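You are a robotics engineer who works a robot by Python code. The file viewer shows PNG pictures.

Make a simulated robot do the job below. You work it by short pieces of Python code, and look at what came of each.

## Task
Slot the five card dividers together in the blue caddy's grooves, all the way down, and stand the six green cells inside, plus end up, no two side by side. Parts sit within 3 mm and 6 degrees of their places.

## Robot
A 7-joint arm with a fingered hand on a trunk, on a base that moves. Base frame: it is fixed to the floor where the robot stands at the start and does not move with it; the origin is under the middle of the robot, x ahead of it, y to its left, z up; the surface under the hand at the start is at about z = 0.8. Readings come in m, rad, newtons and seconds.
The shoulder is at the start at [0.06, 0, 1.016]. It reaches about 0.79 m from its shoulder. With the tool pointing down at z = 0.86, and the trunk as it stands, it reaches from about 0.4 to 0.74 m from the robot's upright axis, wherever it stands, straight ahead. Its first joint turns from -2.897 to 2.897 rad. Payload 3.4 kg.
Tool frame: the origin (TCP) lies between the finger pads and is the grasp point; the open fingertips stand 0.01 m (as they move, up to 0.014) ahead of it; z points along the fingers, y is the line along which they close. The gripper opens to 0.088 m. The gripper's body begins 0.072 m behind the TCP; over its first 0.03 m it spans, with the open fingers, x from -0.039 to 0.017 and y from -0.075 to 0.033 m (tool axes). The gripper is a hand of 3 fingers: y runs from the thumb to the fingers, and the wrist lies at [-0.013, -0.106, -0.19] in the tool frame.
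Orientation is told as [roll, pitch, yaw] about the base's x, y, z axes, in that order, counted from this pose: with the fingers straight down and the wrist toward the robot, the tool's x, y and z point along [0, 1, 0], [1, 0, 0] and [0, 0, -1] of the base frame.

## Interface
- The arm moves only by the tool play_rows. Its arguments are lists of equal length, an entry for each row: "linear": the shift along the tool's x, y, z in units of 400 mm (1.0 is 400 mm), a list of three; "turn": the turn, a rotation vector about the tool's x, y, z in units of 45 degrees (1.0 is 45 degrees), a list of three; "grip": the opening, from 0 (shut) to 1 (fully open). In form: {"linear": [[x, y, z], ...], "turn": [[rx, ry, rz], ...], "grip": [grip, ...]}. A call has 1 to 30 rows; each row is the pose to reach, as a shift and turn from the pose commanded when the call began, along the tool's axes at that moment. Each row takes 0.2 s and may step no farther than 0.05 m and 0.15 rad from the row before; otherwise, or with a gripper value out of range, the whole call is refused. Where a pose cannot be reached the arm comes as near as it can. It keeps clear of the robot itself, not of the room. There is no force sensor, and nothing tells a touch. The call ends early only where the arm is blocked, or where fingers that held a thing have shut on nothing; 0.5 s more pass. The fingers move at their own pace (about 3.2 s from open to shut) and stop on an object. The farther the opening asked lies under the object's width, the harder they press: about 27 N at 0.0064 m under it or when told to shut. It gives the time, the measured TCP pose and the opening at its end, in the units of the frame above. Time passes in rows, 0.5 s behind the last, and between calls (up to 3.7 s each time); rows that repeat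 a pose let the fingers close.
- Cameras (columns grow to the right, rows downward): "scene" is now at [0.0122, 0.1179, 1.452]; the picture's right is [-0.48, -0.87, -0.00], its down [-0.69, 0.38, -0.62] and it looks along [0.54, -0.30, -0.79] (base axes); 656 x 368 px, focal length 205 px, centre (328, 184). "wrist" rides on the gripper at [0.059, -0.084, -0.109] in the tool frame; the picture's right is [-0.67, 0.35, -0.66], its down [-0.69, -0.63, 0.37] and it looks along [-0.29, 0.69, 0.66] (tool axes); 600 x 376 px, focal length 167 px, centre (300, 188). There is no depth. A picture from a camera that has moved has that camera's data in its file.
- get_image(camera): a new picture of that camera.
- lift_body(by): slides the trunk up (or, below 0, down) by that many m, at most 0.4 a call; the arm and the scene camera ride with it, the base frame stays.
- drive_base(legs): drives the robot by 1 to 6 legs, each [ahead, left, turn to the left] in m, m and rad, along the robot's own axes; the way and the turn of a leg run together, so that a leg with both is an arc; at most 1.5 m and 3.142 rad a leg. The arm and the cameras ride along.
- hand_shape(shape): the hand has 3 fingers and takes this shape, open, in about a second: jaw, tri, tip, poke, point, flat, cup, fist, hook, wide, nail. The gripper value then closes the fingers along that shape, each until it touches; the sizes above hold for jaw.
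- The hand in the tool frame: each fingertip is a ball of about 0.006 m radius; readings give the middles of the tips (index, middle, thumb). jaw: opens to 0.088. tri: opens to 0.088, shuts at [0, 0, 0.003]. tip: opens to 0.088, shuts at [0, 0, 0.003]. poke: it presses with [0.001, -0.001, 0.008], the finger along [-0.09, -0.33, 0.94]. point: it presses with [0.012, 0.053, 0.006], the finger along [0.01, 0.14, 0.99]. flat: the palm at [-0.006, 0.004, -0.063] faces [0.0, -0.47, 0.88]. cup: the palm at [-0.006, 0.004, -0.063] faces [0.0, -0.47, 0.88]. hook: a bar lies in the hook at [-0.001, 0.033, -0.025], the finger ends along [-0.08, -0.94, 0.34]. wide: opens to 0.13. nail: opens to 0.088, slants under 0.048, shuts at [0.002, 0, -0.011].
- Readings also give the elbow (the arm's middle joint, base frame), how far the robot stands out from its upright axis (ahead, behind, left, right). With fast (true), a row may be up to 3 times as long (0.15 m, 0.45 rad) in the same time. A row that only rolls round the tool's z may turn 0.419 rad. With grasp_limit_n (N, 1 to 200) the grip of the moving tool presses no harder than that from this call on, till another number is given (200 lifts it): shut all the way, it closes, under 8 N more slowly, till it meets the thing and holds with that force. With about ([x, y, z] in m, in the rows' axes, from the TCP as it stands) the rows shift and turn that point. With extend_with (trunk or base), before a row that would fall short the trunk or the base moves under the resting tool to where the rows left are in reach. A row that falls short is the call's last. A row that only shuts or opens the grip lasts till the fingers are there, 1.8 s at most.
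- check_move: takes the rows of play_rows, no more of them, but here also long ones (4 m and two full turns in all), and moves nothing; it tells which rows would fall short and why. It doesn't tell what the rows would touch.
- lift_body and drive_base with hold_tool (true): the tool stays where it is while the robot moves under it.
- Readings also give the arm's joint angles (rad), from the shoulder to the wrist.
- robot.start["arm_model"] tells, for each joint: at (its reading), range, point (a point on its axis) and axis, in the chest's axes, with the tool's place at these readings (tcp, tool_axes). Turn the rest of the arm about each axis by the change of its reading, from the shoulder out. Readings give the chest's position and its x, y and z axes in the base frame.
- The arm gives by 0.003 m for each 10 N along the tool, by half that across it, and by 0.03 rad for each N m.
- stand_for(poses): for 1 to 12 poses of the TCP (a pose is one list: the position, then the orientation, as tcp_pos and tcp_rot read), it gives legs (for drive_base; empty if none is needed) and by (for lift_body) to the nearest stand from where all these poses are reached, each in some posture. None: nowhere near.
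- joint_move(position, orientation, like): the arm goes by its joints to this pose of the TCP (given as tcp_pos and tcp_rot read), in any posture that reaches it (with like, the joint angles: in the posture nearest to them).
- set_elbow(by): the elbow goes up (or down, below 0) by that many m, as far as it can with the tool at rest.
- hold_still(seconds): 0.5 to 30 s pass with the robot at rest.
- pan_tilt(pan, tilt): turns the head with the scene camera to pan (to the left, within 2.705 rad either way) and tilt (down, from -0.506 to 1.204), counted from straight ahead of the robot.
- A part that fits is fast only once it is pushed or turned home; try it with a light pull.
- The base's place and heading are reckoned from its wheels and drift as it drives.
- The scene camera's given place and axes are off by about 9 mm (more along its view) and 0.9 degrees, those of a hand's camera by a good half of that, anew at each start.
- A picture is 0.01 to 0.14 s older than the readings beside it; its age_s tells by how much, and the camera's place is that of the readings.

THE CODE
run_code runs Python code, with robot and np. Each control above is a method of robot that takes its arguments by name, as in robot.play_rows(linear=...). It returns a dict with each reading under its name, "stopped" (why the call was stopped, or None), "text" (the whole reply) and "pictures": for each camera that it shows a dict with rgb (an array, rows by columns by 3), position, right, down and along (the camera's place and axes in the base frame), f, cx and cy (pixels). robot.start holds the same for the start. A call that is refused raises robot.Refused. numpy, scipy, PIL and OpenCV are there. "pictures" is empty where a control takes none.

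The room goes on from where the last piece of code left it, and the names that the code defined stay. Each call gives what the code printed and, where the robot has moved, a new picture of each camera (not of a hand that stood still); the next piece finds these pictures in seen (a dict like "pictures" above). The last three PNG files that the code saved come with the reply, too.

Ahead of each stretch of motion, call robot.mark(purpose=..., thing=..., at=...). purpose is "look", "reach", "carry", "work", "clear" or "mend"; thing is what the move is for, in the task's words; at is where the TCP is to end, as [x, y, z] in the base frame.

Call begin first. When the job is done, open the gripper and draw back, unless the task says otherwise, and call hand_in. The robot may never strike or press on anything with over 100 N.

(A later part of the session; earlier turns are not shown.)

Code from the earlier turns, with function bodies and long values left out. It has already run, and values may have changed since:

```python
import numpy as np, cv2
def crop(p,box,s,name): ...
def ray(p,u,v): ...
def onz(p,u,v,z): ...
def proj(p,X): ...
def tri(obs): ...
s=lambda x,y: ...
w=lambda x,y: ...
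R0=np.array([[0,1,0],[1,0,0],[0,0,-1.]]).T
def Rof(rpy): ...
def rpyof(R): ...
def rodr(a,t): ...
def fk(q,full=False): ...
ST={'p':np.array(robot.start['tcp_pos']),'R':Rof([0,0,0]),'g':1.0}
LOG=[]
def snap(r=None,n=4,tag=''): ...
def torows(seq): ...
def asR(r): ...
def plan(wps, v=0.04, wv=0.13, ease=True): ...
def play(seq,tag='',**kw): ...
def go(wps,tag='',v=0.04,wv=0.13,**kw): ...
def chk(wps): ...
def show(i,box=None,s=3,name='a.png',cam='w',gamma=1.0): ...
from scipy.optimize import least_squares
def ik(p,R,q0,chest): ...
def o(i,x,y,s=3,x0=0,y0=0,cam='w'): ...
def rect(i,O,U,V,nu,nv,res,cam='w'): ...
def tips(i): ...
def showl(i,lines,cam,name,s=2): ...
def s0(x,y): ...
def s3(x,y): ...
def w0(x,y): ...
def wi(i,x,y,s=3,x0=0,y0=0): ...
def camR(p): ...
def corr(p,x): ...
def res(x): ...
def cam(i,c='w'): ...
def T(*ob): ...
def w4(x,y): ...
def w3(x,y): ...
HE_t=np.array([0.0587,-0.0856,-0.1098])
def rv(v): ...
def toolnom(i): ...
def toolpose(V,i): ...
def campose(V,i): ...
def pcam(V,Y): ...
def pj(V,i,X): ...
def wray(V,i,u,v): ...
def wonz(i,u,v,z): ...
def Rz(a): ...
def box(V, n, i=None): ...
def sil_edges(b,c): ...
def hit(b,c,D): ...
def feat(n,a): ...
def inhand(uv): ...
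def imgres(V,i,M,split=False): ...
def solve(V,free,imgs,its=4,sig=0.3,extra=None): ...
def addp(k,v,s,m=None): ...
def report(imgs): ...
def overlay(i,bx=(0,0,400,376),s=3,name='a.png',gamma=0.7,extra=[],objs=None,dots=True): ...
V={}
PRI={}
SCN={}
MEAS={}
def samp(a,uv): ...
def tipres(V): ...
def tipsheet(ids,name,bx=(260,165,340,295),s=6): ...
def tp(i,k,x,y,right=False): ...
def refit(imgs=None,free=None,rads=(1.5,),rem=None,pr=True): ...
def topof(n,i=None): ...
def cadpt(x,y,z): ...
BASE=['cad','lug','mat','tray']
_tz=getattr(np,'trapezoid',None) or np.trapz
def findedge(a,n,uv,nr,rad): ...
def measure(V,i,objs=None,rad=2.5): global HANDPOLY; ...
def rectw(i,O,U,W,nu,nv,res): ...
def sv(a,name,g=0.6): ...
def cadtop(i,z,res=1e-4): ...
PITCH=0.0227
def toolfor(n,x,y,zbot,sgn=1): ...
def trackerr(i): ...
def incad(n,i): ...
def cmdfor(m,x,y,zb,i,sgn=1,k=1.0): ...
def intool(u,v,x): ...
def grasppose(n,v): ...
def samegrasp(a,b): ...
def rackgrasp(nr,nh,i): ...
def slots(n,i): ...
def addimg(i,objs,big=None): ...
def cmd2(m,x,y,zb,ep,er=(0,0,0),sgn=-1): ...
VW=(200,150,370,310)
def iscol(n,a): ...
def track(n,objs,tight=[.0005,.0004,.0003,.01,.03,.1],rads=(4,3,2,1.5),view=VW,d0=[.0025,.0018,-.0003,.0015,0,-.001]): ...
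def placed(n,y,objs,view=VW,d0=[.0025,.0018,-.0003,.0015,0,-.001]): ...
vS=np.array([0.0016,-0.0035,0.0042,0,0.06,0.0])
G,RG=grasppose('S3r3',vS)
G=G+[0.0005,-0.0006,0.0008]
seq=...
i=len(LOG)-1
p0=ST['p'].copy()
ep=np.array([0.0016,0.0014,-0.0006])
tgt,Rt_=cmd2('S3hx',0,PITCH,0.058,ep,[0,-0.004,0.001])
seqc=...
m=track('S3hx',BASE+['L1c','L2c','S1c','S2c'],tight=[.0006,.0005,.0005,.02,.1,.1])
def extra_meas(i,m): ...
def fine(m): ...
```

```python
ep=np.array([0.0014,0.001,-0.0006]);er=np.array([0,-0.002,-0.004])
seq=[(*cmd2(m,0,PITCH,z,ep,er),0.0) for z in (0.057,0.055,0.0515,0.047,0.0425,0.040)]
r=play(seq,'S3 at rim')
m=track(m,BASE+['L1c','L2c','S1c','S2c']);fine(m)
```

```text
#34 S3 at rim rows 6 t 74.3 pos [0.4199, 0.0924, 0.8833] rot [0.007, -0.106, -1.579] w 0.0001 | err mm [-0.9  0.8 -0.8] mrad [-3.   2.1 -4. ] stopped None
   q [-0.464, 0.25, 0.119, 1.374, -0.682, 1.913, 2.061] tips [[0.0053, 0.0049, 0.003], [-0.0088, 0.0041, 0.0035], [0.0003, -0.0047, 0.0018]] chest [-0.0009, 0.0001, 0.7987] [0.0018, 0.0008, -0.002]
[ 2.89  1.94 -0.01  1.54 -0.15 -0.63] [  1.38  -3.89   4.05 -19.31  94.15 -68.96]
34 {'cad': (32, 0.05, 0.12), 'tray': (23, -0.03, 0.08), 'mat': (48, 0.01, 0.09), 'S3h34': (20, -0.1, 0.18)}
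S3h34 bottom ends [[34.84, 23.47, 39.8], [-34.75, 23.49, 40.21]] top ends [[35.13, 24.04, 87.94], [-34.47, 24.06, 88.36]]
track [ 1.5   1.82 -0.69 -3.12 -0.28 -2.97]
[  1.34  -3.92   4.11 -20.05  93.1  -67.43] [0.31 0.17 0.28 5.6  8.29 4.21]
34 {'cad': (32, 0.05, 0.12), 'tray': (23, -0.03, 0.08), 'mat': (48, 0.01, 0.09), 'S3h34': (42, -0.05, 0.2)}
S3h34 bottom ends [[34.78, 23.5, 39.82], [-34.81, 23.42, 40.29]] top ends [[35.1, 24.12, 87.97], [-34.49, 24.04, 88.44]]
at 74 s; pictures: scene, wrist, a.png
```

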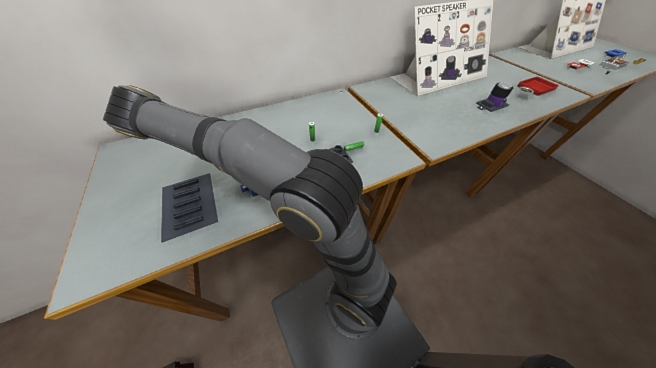

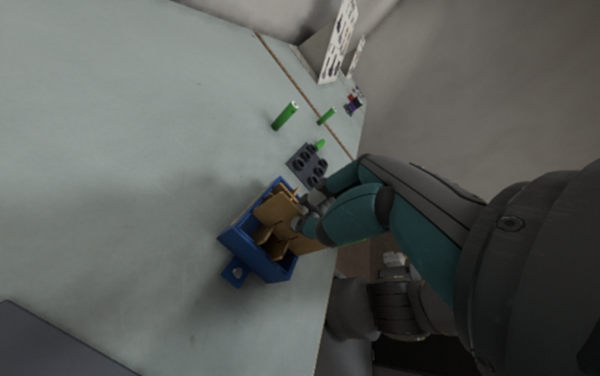

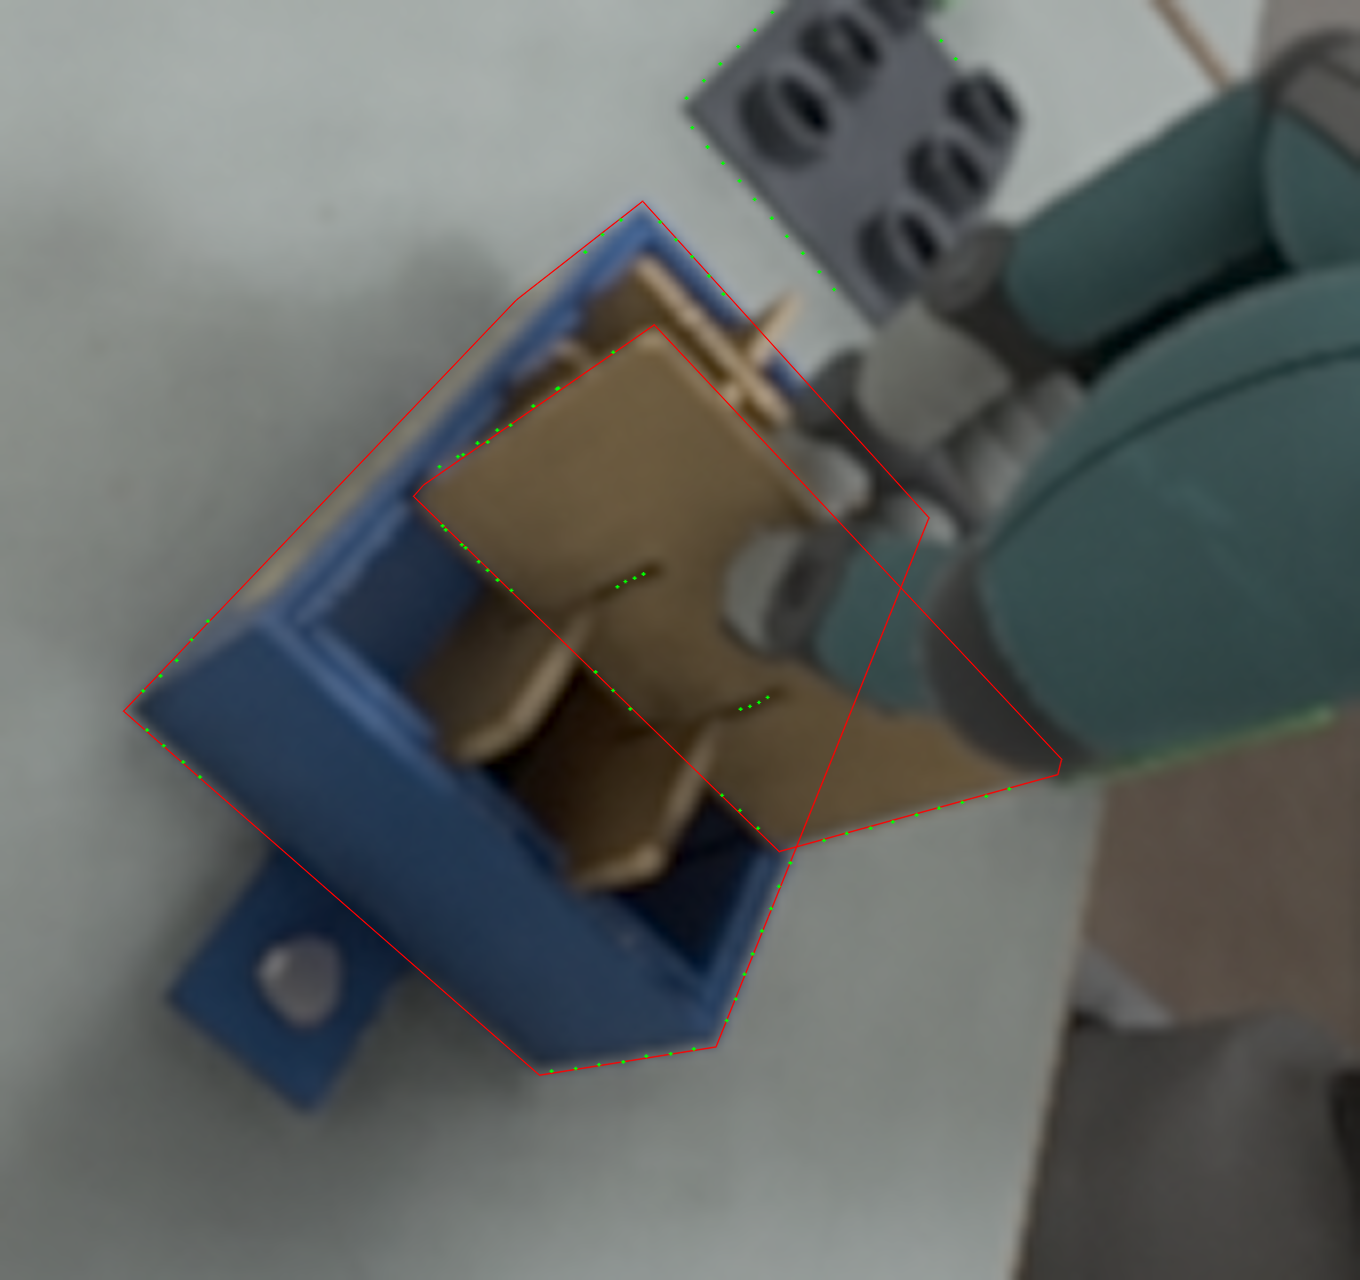

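```python
p0=ST['p'].copy();R_=ST['R']
robot.mark(purpose='work',thing='third short card divider',at=(p0+[0,-0.0007,-0.0208]).tolist())
seq=[(p0+[0,-0.0007,-d],R_,0.0) for d in (0.0015,0.004,0.0075,0.011,0.0145,0.018,0.0208)]
r=play(seq,'S3 in')
m=track(m,BASE+['L1c','L2c','S1c','S2c'],tight=[.0007,.0005,.001,.03,.03,.1]);fine(m)
i=len(LOG)-1;e=trackerr(i)[0]
if e[2]<0.002 and abs(V[m][2]-0.004)<0.0015:
    robot.mark(purpose='clear',thing='third short card divider',at=ST['p'].tolist())
    r=play([(ST['p'],ST['R'],0.2)],'S3 released')
    placed('S3c',PITCH,BASE+['L1c','L2c','S1c','S2c'])
```

```text
#35 S3 in rows 7 t 76.2 pos [0.4197, 0.092, 0.8633] rot [0.009, -0.106, -1.579] w 0.0002 | err mm [-1.1  1.1  0. ] mrad [-3.   0.1 -3.8] stopped None
   q [-0.463, 0.246, 0.119, 1.445, -0.67, 1.857, 2.105] tips [[0.0053, 0.0049, 0.003], [-0.0088, 0.0041, 0.0035], [0.0003, -0.0047, 0.0018]] chest [-0.0009, 0.0001, 0.7987] [0.0018, 0.0008, -0.002]
[ 2.98  1.73 -0.22  0.85 -0.08 -1.41] [  1.41  -3.8    4.08 -25.7   90.92 -84.96]
35 {'cad': (33, 0.06, 0.18), 'tray': (23, -0.02, 0.07), 'mat': (35, 0.01, 0.14), 'S3h35': (11, -0.02, 0.23)}
S3h35 bottom ends [[34.81, 21.87, 18.63], [-34.77, 23.11, 19.3]] top ends [[35.28, 22.59, 66.78], [-34.3, 23.83, 67.45]]
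track [ 1.52  1.7  -0.96 -3.15 -1.87 -4.03]
[  1.6   -3.81   4.02 -38.18  84.47 -88.12] [ 0.48  0.24  0.89 11.57 15.    9.4 ]
35 {'cad': (33, 0.07, 0.18), 'tray': (23, -0.02, 0.07), 'mat': (35, 0.02, 0.14), 'S3h35': (20, 0.01, 0.16)}
S3h35 bottom ends [[34.21, 21.22, 18.18], [-35.35, 22.72, 19.68]] top ends [[35.27, 22.26, 66.31], [-34.29, 23.76, 67.81]]
#36 S3 released rows 1 t 77.5 pos [0.4196, 0.0921, 0.8632] rot [0.009, -0.106, -1.579] w 0.0182 | err mm [-1.2  1.2 -0.1] mrad [-3.   0.1 -3.8] stopped None
   q [-0.463, 0.246, 0.119, 1.447, -0.67, 1.857, 2.105] tips [[0.005, 0.0133, 0.0026], [-0.0094, 0.014, 0.0037], [-0.0004, -0.0149, 0.0021]] chest [-0.0009, 0.0001, 0.7987] [0.0018, 0.0008, -0.002]
[ 2.86  1.74 -0.36  0.83  0.15 -0.95] [ 0.02 22.7  52.44 -0.06 -2.87 -0.01] [ 0.25  0.3   9.97  6.   18.2   3.99]
36 {'cad': (34, 0.07, 0.12), 'tray': (23, -0.0, 0.09), 'mat': (36, -0.01, 0.11), 'S3c': (2, -0.01, 0.21)}
track [ 1.36  1.81 -1.19 -3.03 -1.51 -3.41]
at 78 s; pictures: scene, wrist, a.png
```

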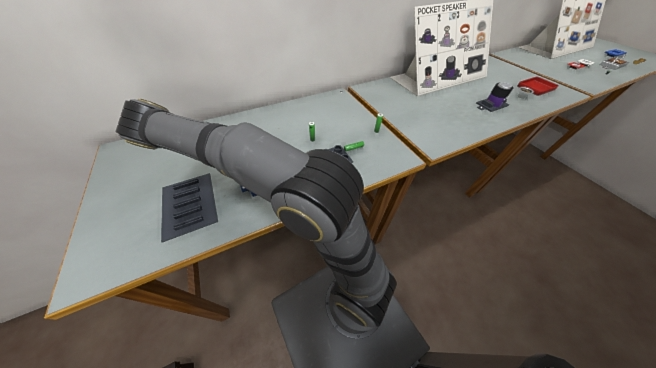

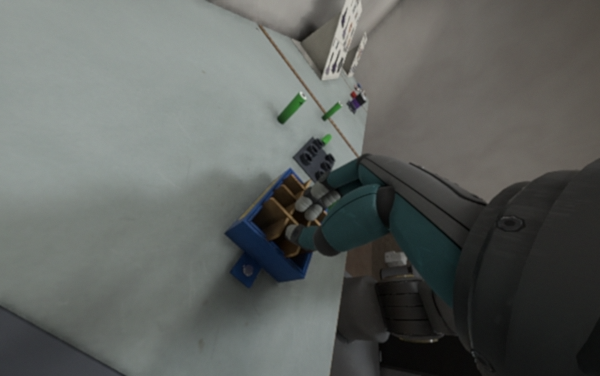

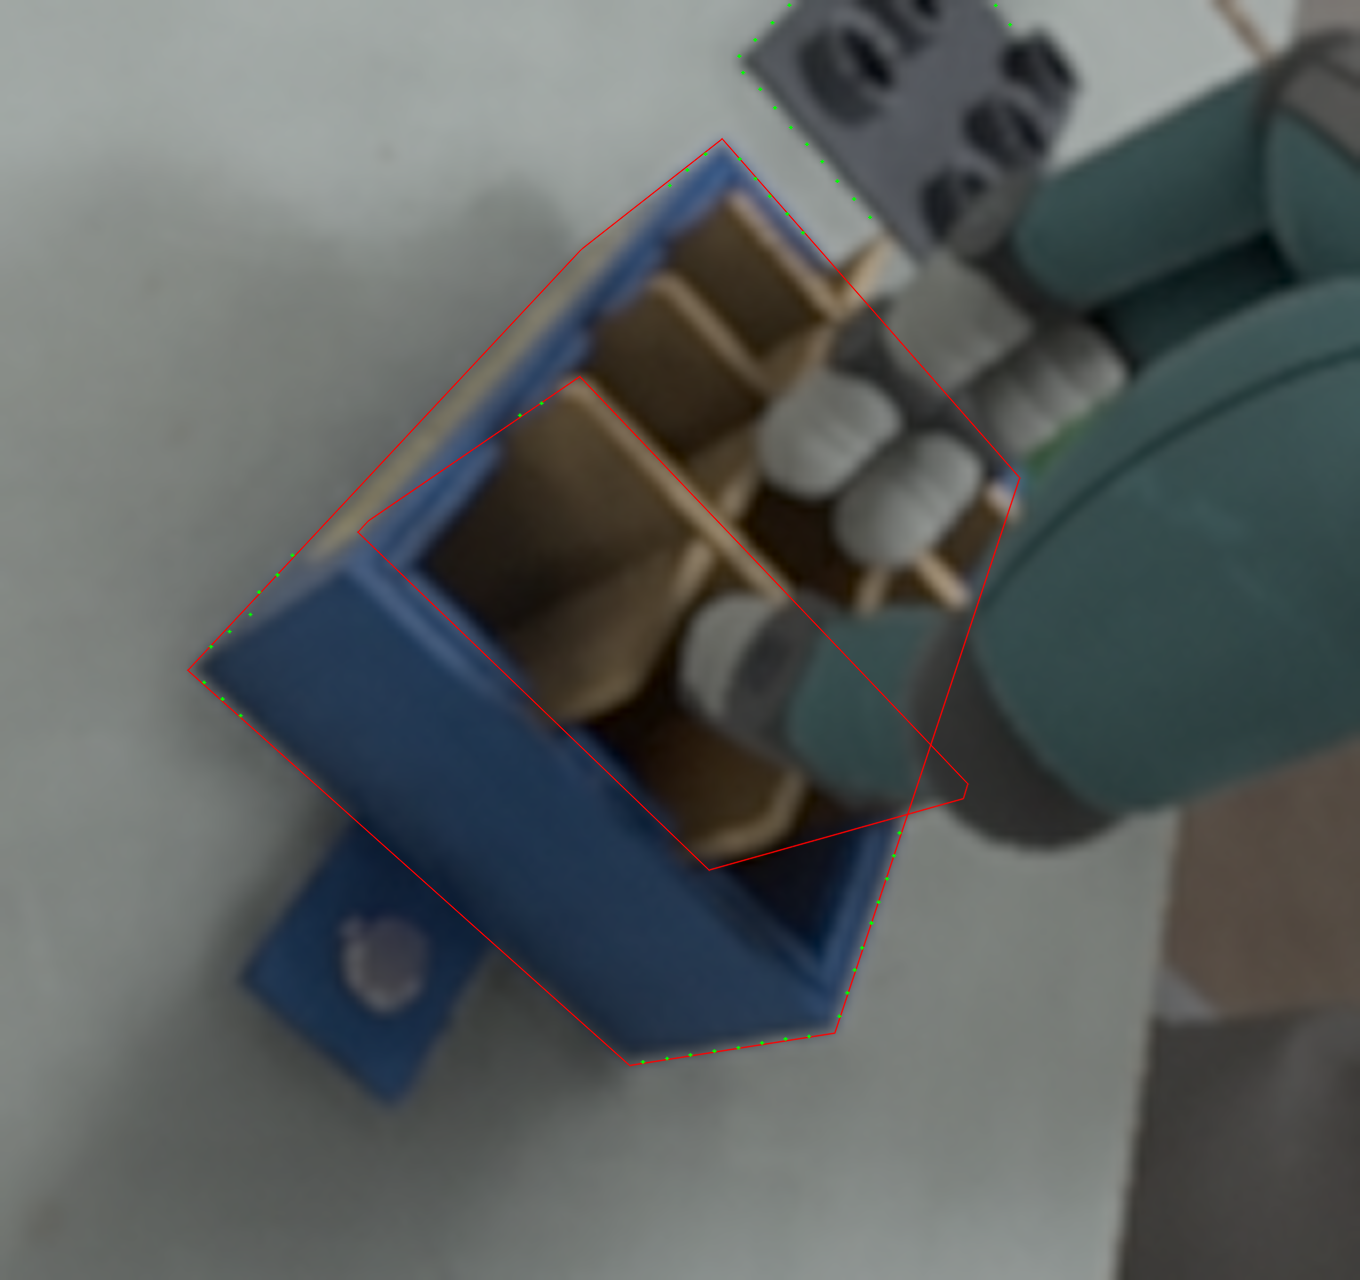

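```python
code2='''
def cyl(V,n,i=None):
    # top (plus end) centre, frame with z toward the plus end
    v=V[n];r,H=V['cell'];zt=V['zt'][0]
    if n[2]=='t': return np.array([v[0],v[1],zt+H]),np.eye(3)
    if n[2]=='l':
        R=Rz(v[2])@rv([0,np.pi/2,0]);return np.array([v[0],v[1],zt+r])+R[:,2]*H/2,R
    if n[2]=='h':
        p,Rt=toolpose(V,i);Rt=Rt@R0.T;return p+Rt@v[:3],Rt@rv([v[3],v[4],0])
    if n[2]=='c':
        c=V['cad'];Rc=Rz(c[2]);return np.array([c[0],c[1],zt])+Rc@v[:3],Rc@rv([v[3],v[4],0])
def cylpts(V,n,i,L):
    T,R=cyl(V,n,i);r,H=V['cell'];return T+(L*[r,r,H])@R.T
def cylsil(V,n,i,dense=False):
    T,R=cyl(V,n,i);r,H=V['cell'];c,Rc=campose(V,i);l=R.T@(c-T);d=np.hypot(l[0],l[1]);ph=np.arctan2(l[1],l[0])
    al=np.arccos(min(1,r/d));segs=[];N=60
    if d>r*1.5:
        for s_ in(1,-1): segs.append(('side',np.c_[np.full(N,np.cos(ph+s_*al)),np.full(N,np.sin(ph+s_*al)),np.linspace(-1,0,N)]))
    for z,sg,nm in((0,1,'top'),(-1,-1,'bot')):
        vis=sg*(l[2]-z*H)>0
        th=np.linspace(ph+al,ph+2*np.pi-al,N) if vis else np.linspace(ph-al,ph+al,N)
        if vis or d>r*1.5: segs.append((nm+('v' if vis else ''),np.c_[np.cos(th),np.sin(th),np.full(N,z)]))
    return segs
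def isgreen(c): return (c[1]>1.3*c[0])&(c[1]>1.35*c[2])
def cmeasure(i,n,rad=2,mask=None):
    a=LOG[i]['w']['avg'];c,Rc=campose(V,i);Ls=[];Us=[];Ns=[]
    ctr=cylpts(V,n,i,np.array([[0,0,-.5]]))
    if ((ctr-c)@Rc)[0,2]<0.05: return None
    cu=pj(V,i,ctr)[0];ss=np.arange(-rad-3,rad+3.01,0.25)
    for kind,L in cylsil(V,n,i):
        if kind=='botv': continue
        uv=pj(V,i,cylpts(V,n,i,L));s=np.r_[0,np.cumsum(np.linalg.norm(np.diff(uv,axis=0),axis=1))]
        if s[-1]<3: continue
        tg=np.gradient(uv,axis=0);tg/=np.linalg.norm(tg,axis=1)[:,None];nr=np.c_[tg[:,1],-tg[:,0]];nr*=np.sign(((uv-cu)*nr).sum(1))[:,None]
        for k in np.unique(np.searchsorted(s,np.arange(1,s[-1]-.5,2.5))):
            u=uv[k]
            if not(6<u[0]<594 and 6<u[1]<370): continue
            if mask is not None and not mask(cylpts(V,n,i,L[k:k+1])[0],u): continue
            prof=samp(a,u+ss[:,None]*nr[k]).clip(1,255);lin=(prof/255)**2.2
            F=prof.mean(1) if kind=='topv' else 100*(prof[:,1]-np.maximum(prof[:,0],prof[:,2]))/(prof[:,1]+25)
            g=F[:-4]-F[4:];g[:10]=-1e9;g[-10:]=-1e9;kk=g.argmax()+2
            if kk<=12 or kk>=len(ss)-13: continue
            ci,co=prof[kk-8],prof[kk+11]
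            if kind=='topv': continue
            if not isgreen(ci) or isgreen(co): continue
            if (co[2]>1.2*co[0] and co[1]>1.2*co[0] and co[2]<1.25*co[1]): continue
            f=lin[kk-7:kk+11]@(lin[kk-7]-lin[kk+10])
            Ls.append(L[k]);Ns.append(nr[k]);Us.append(u+nr[k]*(ss[kk-7]+_tz(np.clip((f-f[-1])/(f[0]-f[-1]),-.1,1.1),dx=.25)))
    return (np.array(Ls),np.array(Us),np.array(Ns)) if Ls else None
def ctop(i,n):
    # centre of the white plus end, if wholly seen
    a=LOG[i]['w']['avg'];c,Rc=campose(V,i);T,R=cyl(V,n,i)
    if (c-T)@R[:,2]<0.3*np.linalg.norm(c-T) or ((T-c)@Rc)[2]<0.05: return None
    th=np.linspace(0,2*np.pi,17)[:-1];L=np.c_[np.cos(th),np.sin(th),0*th];uv=pj(V,i,cylpts(V,n,i,L*0.92))
    if uv.min()<6 or uv[:,0].max()>594 or uv[:,1].max()>370: return None
    tg=np.roll(uv,-1,0)-np.roll(uv,1,0);tg/=np.linalg.norm(tg,axis=1)[:,None];nr=np.c_[tg[:,1],-tg[:,0]];nr*=np.sign(((uv-uv.mean(0))*nr).sum(1))[:,None]
    ss=np.arange(-4,4.01,.25);ok=[];U=[]
    for u,q in zip(uv,nr):
        f=(samp(a,u+ss[:,None]*q)[:,0].clip(0)/255)**2.2;g=f[:-2]-f[2:];k=g[8:-8].argmax()+8
        d=(g[k-1]-g[k+1])/(2*(g[k-1]-2*g[k]+g[k+1])-1e-12);ok.append(8<k<len(g)-9 and f[k-3]>1.5*f[k+6] and f[k-3]>0.25);U.append(u+q*(ss[k+1]+.25*d))
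    ok=np.array(ok);ok&=np.roll(ok,8)
    return (L[ok],np.array(U)[ok],nr[ok]) if ok.sum()>=4 else None
def cres(V,i,n):
    out=[];M,Tm=CM[i,n]
    if M is not None: out.append(((pj(V,i,cylpts(V,n,i,M[0]))-M[1])*M[2]).sum(1))
    if Tm is not None: out.append(((pj(V,i,cylpts(V,n,i,Tm[0]*V['wr'][0]))-Tm[1])*Tm[2]).sum(1))
    return np.concatenate(out) if out else np.zeros(0)
def cfit(pairs,free,rads=(3.5,2.5,1.5),mask=None,extra=None):
    for rad in rads:
        for i,n in pairs: CM[i,n]=(cmeasure(i,n,rad,mask),ctop(i,n) if rad<3 else None)
        sz=np.cumsum([0]+[len(V[k]) for k in free])
        def f(x):
            for k,a_,b_ in zip(free,sz,sz[1:]): V[k]=x[a_:b_].copy()
            r=np.concatenate([cres(V,i,n) for i,n in pairs])/(0.3 if rad<3 else 1);r=np.sign(r)*1.3*np.sqrt(np.log1p((r/1.3)**2))
            return np.concatenate([r]+[(V[k]-PRI[k][0])/np.array(PRI[k][1]) for k in free]+([extra(V)] if extra else []))
        s=least_squares(f,np.concatenate([V[k] for k in free]),x_scale='jac',max_nfev=12);f(s.x)
    sd=np.sqrt(np.diag(np.linalg.inv(s.jac.T@s.jac)))
    for k,a_,b_ in zip(free,sz,sz[1:]): print(k,np.round(V[k]*1e3,2),np.round(sd[a_:b_]*1e3,2))
    for n in sorted(set(n for i,n in pairs)):
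        r=np.concatenate([cres(V,i,n2) for i,n2 in pairs if n2==n]);print('  ',n,len(r),round(1.48*float(np.median(np.abs(r))),2) if len(r) else None)
def coverlay(i,ns,bx,s=6,name='a.png',objs=[],more=[],gamma=0.7):
    ex=[cylpts(V,n,i,L) for n in ns for k,L in cylsil(V,n,i)]+more
    old=MEAS.get(i,{});MEAS[i]=dict(old)
    for n in ns:
        for j,M in enumerate(CM.get((i,n),())):
            if M is not None: MEAS[i][n+str(j)]=M
    overlay(i,bx,s,name,gamma,extra=ex,objs=objs);MEAS[i]=old
'''
open('cyl.py','w').write(code2);exec(code2);CM={}
addp('cell',[0.009,0.065],[.001,.003]);addp('wr',[0.92],[.1])
for n,i,u,v in [('C1t',7,327,357),('C4t',7,386.5,255),('C5t',7,447,350),('C3t',0,34.75,275.5)]:
    addp(n,wonz(i,u,v,0.8645)[:2],[.02,.02]);print(n,V[n])
addp('C2t',wonz(1,45,354,0.80)[:2],[.02,.02]);print(V['C2t'])
a_,b_=wonz(1,889/3,921/3,0.8085),wonz(1,966/3,1005/3,0.8085);print(a_,b_)
addp('C6l',[*((a_+b_)/2)[:2],np.arctan2(*(b_-a_)[1::-1])],[.02,.02,.3])
CN=['C1t','C2t','C3t','C4t','C5t','C6l']
cfit([(i,n) for i in (0,1,3,4,7,9,11,14,18) for n in CN]+[(i,n) for i in (20,23,27,33) for n in ('C1t','C4t','C5t','C6l')],CN+['cell','wr'])
coverlay(1,CN,(0,190,420,376),4,'a.png');coverlay(0,CN,(0,160,280,310),5,'b.png');coverlay(14,CN,(270,230,470,376),7,'c.png')
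```

```text
C1t [ 0.3537 -0.0094]
C4t [ 0.5073 -0.1183]
C5t [ 0.4379 -0.3251]
C3t [ 0.3057 -0.1134]
[0.2966 0.0049]
[ 0.4115 -0.1842  0.8085] [ 0.4018 -0.2478  0.8085]
C1t [354.18 -11.41] [0.02 0.05]
C2t [296.61   3.19] [19.43  4.76]
C3t [ 302.85 -106.6 ] [0.26 0.33]
C4t [ 509.06 -121.23] [0.04 0.08]
C5t [ 440.47 -335.45] [0.05 0.16]
C6l [  407.61  -215.2  -1711.41] [0.05 0.15 2.53]
cell [ 8.97 64.22] [0.01 0.05]
wr [869.67] [4.06]
   C1t 268 0.29
   C2t 10 0.67
   C3t 8 0.48
   C4t 463 0.18
   C5t 300 0.2
   C6l 260 0.35
at 78 s; pictures: a.png, b.png, c.png
```

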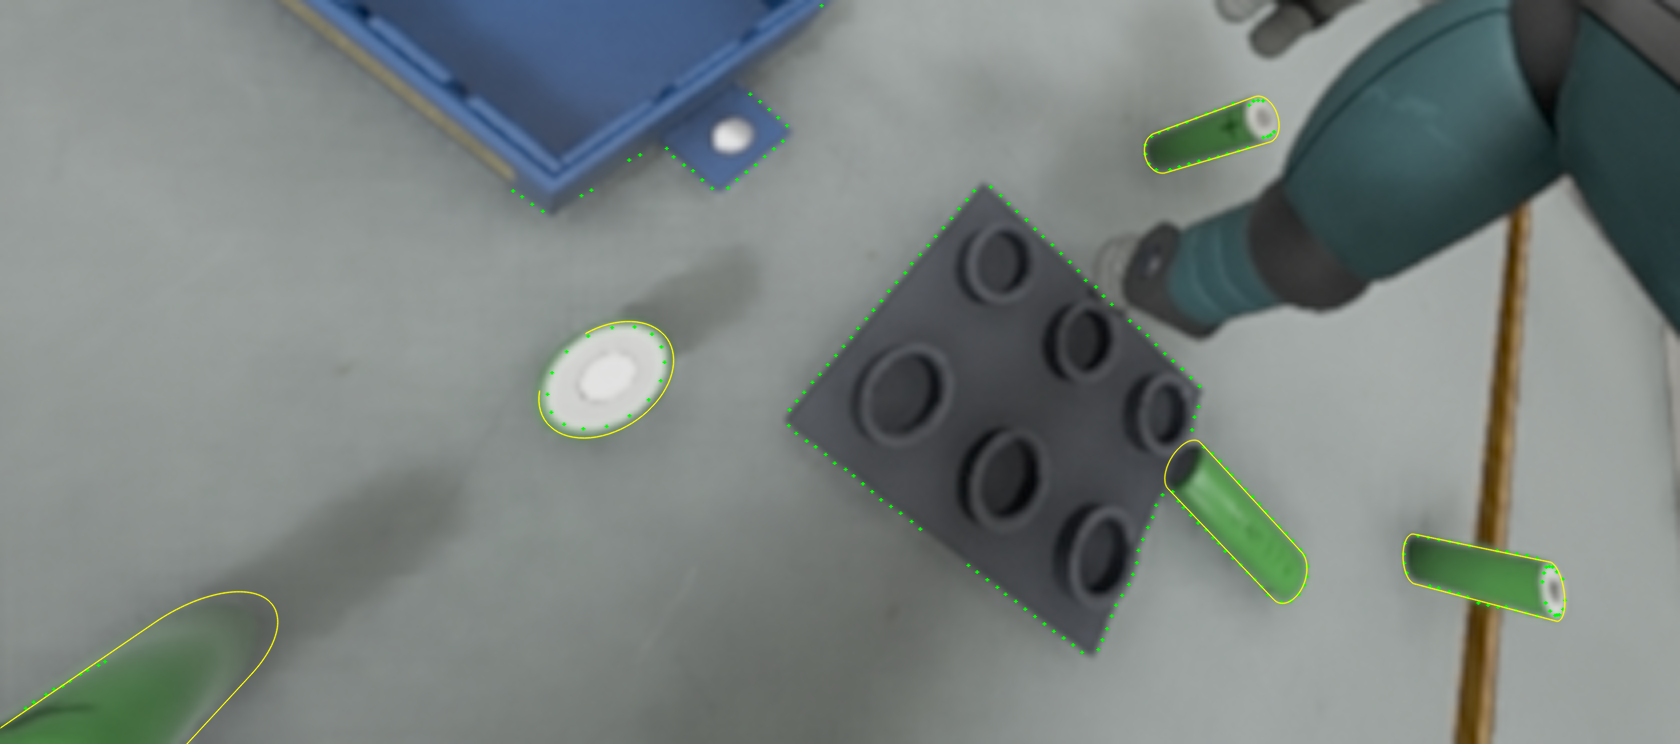

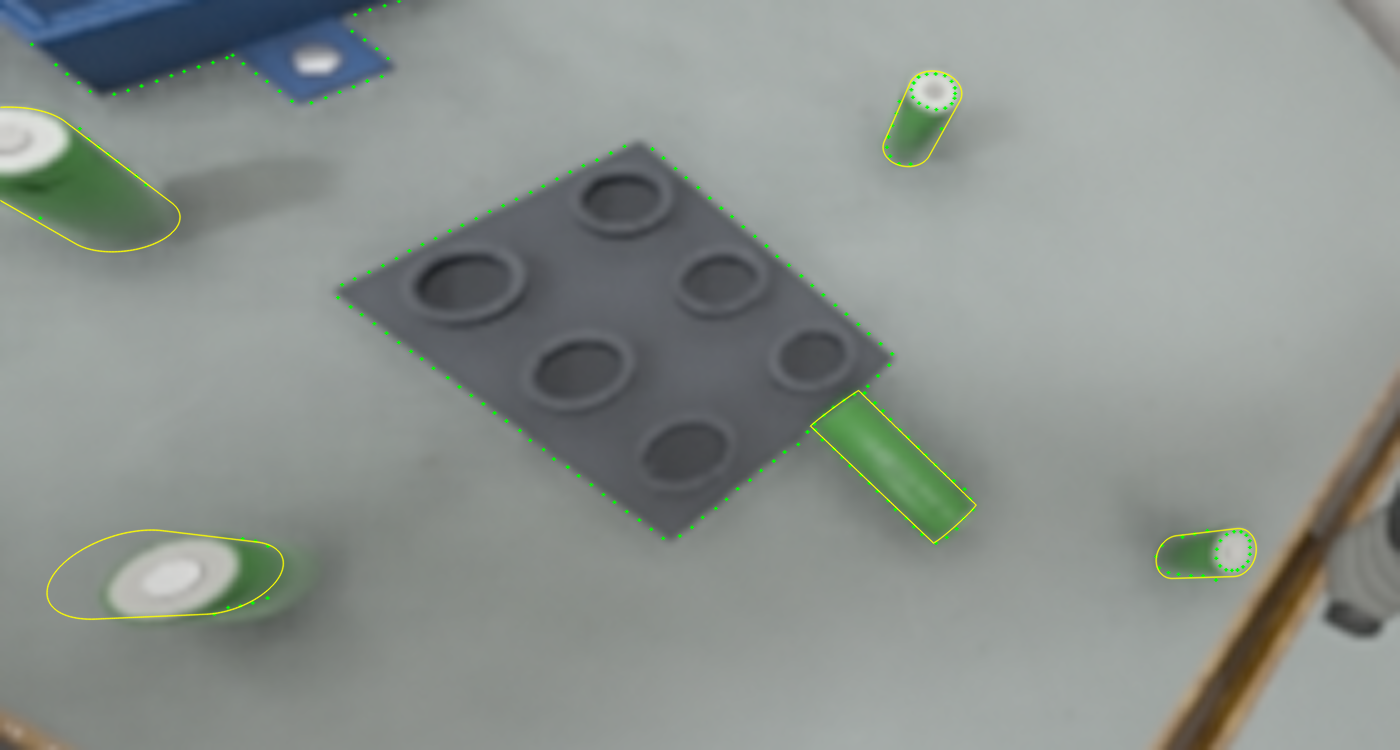

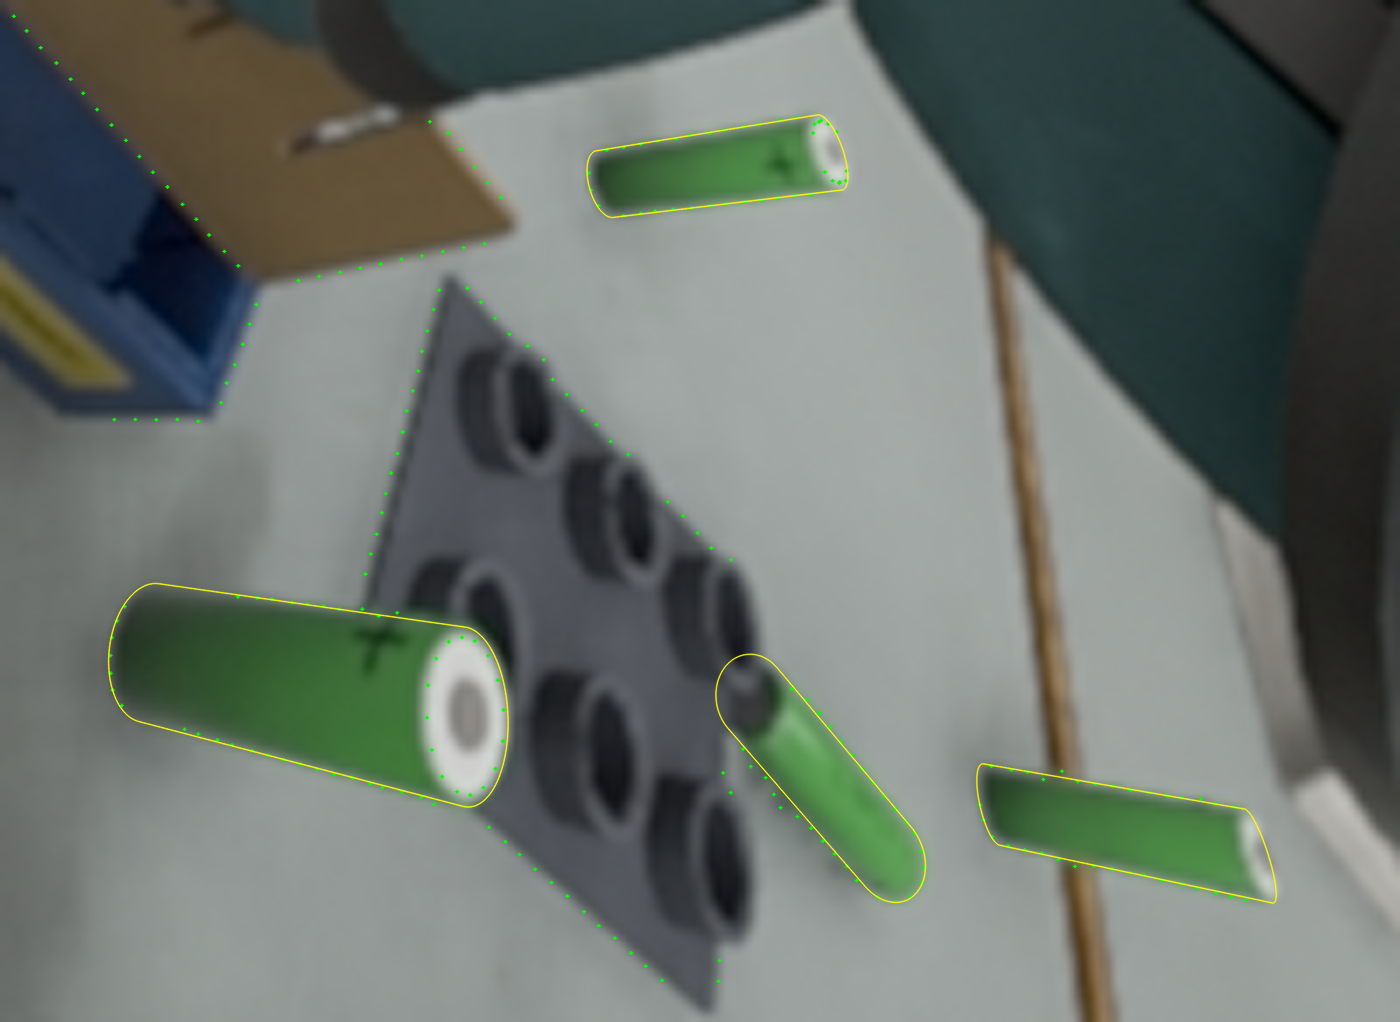

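```python
V['C3t']=wonz(0,34.75,275.5,0.8638)[:2];PRI['C3t']=(V['C3t'].copy(),[.004,.004])
PHI=np.radians(22)
def lygrasp():
    T,R=cyl(V,'C6l');a=R[:,2];yaw=V['C6l'][2]+np.pi/2;RG=Rof([PHI,0,yaw])
    # middle of the two fingertips on the cell's axis, 12.5 mm from the plus end
    return T-a*0.0125+[0,0,0.0008]-RG@[-0.002,0.0005,0.003],RG
G,RG=lygrasp();print(G,rpyof(RG))
T,R=cyl(V,'C6l');Rt=RG@R0.T;ax=Rt.T@R[:,2];w_=np.cross([0,0,1],ax);w_=w_/np.linalg.norm(w_)*np.arccos(ax[2])
addp('C6h',np.r_[Rt.T@(T-G),w_[:2]],[.001,.001,.001,.05,.05]);print(V['C6h'])
def celltool(n,x,y,zb,yaw=0):
    v=V[n];Rt=Rz(V['cad'][2]+yaw)@rv([v[3],v[4],0]).T;return cadpt(x,y,zb+V['cell'][1])-Rt@v[:3],Rt@R0
chest=np.array([-0.001,0,0.799])
for yw in (0,0.3,0.6):
    A_,RA=celltool('C6h',-PITCH,1.5*PITCH,0.07,yw);B_,_=celltool('C6h',-PITCH,1.5*PITCH,0.012,yw)
    print(yw,A_,B_,rpyof(RA),'cam',B_+RA@HE_t,'wrist',B_+RA@[-0.013,-0.106,-0.19])
    print(chk([(ST['p']+[0,0,0.02],ST['R'],.3),(G+[0,0,0.1],RG,.3),(G,RG,.3),(G+[0,0,0.1],RG,.3),(A_,RA,.3),(B_,RA,.3)]))
    for p_,R_ in((G,RG),(A_,RA),(B_,RA)): print(np.round(ik(p_,R_,np.array([0,0,0,1.8,0,1,0]),chest)[0],2))
for n in CN[:5]:
    T,_=cyl(V,n);print(n,T,chk([(ST['p']+[0,0,0.02],ST['R'],.3),([0.41,0.05,0.92],[0,0,-.076],.3),(T+[0,0,0.06],[0,0,-.076],.3),(T-[0,0,0.006],[0,0,-.076],.3)])[:200])
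```

```text
[ 0.4045 -0.2338  0.8127] [ 0.384   0.     -0.1406]
[ 0.0005 -0.0139  0.0009  1.1868  0.    ]
0 [0.396  0.1085 0.9204] [0.396  0.1085 0.8624] [-1.1868  0.     -0.0761] cam [0.3201 0.2385 0.8491] wrist [0.3033 0.2874 0.9456]
every row is in reach
fingertips at the last pose, as now bent (base frame): [[0.409, 0.107, 0.856], [0.408, 0.102, 0.869], [0.38, 0.108, 0.861]]
[ 0.9   0.15 -0.02  1.74  0.79  1.12 -0.97]
[-0.85  0.13  0.02  1.7  -1.21  1.73  0.57]
[-0.85  0.19  0.02  1.83 -1.19  1.67  0.74]
0.3 [0.3947 0.1083 0.9204] [0.3947 0.1083 0.8624] [-1.1868  0.      0.2239] cam [0.2838 0.21   0.8491] wrist [0.2533 0.2518 0.9456]
every row is in reach
fingertips at the last pose, as now bent (base frame): [[0.407, 0.111, 0.856], [0.409, 0.106, 0.869], [0.379, 0.104, 0.861]]
[ 0.9   0.15 -0.02  1.74  0.79  1.12 -0.97]
[-0.87 -0.09  0.04  1.95 -1.27  1.49  0.52]
[-0.88 -0.03  0.04  2.08 -1.3   1.44  0.7 ]
0.6 [0.3936 0.1077 0.9204] [0.3936 0.1077 0.8624] [-1.1868  0.      0.5239] cam [0.2575 0.1721 0.8491] wrist [0.2161 0.203  0.9456]
every row is in reach
fingertips at the last pose, as now bent (base frame): [[0.405, 0.114, 0.856], [0.408, 0.11, 0.869], [0.38, 0.099, 0.861]]
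[ 0.9   0.15 -0.02  1.74  0.79  1.12 -0.97]
[-0.84 -0.33  0.06  2.17 -1.33  1.2   0.42]
[-0.86 -0.26  0.05  2.31 -1.41  1.17  0.64]
C1t [ 0.3542 -0.0114  0.8636] every row is in reach
fingertips at the last pose, as now bent (base frame): [[0.367, -0.007, 0.854], [0.366, -0.021, 0.854], [0.338, -0.01, 0.855]]
C2t [0.2966 0.0032 0.8636] every row is in reach
fingertips at the last pose, as now bent (base frame): [[0.31, 0.008, 0.854], [0.309, -0.006, 0.854], [0.281, 0.005, 0.855]]
C3t [ 0.3057 -0.1132  0.8636] every row is in reach
fingertips at the last pose, as now bent (base frame): [[0.319, -0.109, 0.854], [0.318, -0.123, 0.854], [0.29, -0.112, 0.855]]
C4t [ 0.5091 -0.1212  0.8636] every row is in reach
fingertips at the last pose, as now bent (base frame): [[0.522, -0.117, 0.854], [0.521, -0.131, 0.854], [0.493, -0.119, 0.855]]
C5t [ 0.4405 -0.3355  0.8636] every row is in reach
fingertips at the last pose, as now bent (base frame): [[0.454, -0.331, 0.854], [0.453, -0.345, 0.854], [0.425, -0.334, 0.855]]
at 78 s; pictures: scene, wrist
```

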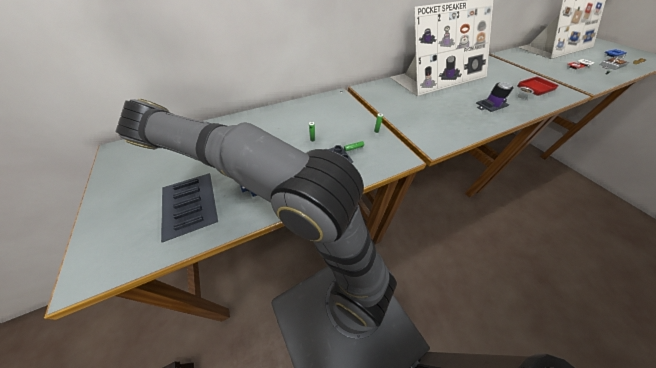

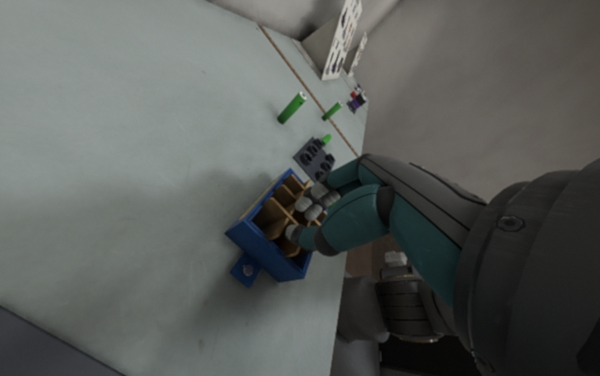

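```python
G,RG=lygrasp();p0=ST['p'].copy()
robot.mark(purpose='reach',thing='lying green cell',at=G.tolist())
seq=plan([(p0+[0,-0.003,0.02],None,None,0.012),(G+[0.002,0.03,0.07],RG,None),(G+[0,0,0.03],RG,None,0.02)],wv=0.14)
seq=[(p,R,0.2 if k<2 else 0.37) for k,(p,R,g) in enumerate(seq)]
r=play(seq,'above C6');i=len(LOG)-1
ALLC=['L1c','L2c','S1c','S2c','S3c']
def locate(d0=np.zeros(6),s=.0015,objs=['cad','lug','tray','mat'],rads=(3.5,2.5,1.5)):
    i=len(LOG)-1;SCN[i]=BASE+ALLC;addp('d%d'%i,d0,[s]*3+[.0018]*3)
    for rad in rads:
        MEAS[i]=measure(V,i,objs,rad);sd=solve(V,['d%d'%i],[i],sig=0.3 if rad<3 else 1)
    print('d',np.round(V['d%d'%i]*1e3,2),np.round(sd['d%d'%i]*1e3,2),'track',np.round(np.r_[trackerr(i)]*1e3,2));report([i]);return i
locate()
PRI['C6l']=(V['C6l'].copy(),[.003,.003,.05]);cfit([(i,'C6l')],['C6l'])
coverlay(i,CN,(100,60,420,376),4,'a.png',objs=['tray','cad']);coverlay(i,['C6l'],(230,170,350,280),10,'b.png')
```

```text
#37 above C6 rows 15 t 81.1 pos [0.4046, -0.2338, 0.8407] rot [0.385, 0.001, -0.144] w 0.0334 | err mm [ 0.1  0.  -2. ] mrad [ 1.2  0.8 -3.4] stopped None
   q [-1.058, -0.675, -1.524, 1.677, -0.115, 1.0, -0.319] tips [[0.0046, 0.0215, 0.0032], [-0.0089, 0.0215, 0.0029], [-0.0003, -0.0215, 0.0019]] chest [-0.0017, -0.0005, 0.7981] [0.0018, 0.0008, -0.002]
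d [ 0.37  0.13 -0.4  -0.88  0.83  1.73] [0.08 0.07 0.2  0.8  1.26 0.39] track [ 1.28  0.06 -1.61  0.5  -0.59 -1.79]
37 {'cad': (40, 0.03, 0.12), 'lug': (12, 0.25, 0.36), 'tray': (130, 0.0, 0.12)}
C6l [  407.55  -215.6  -1705.24] [0.07 0.13 3.85]
   C6l 50 0.28
at 81 s; pictures: scene, wrist, a.png, b.png
```

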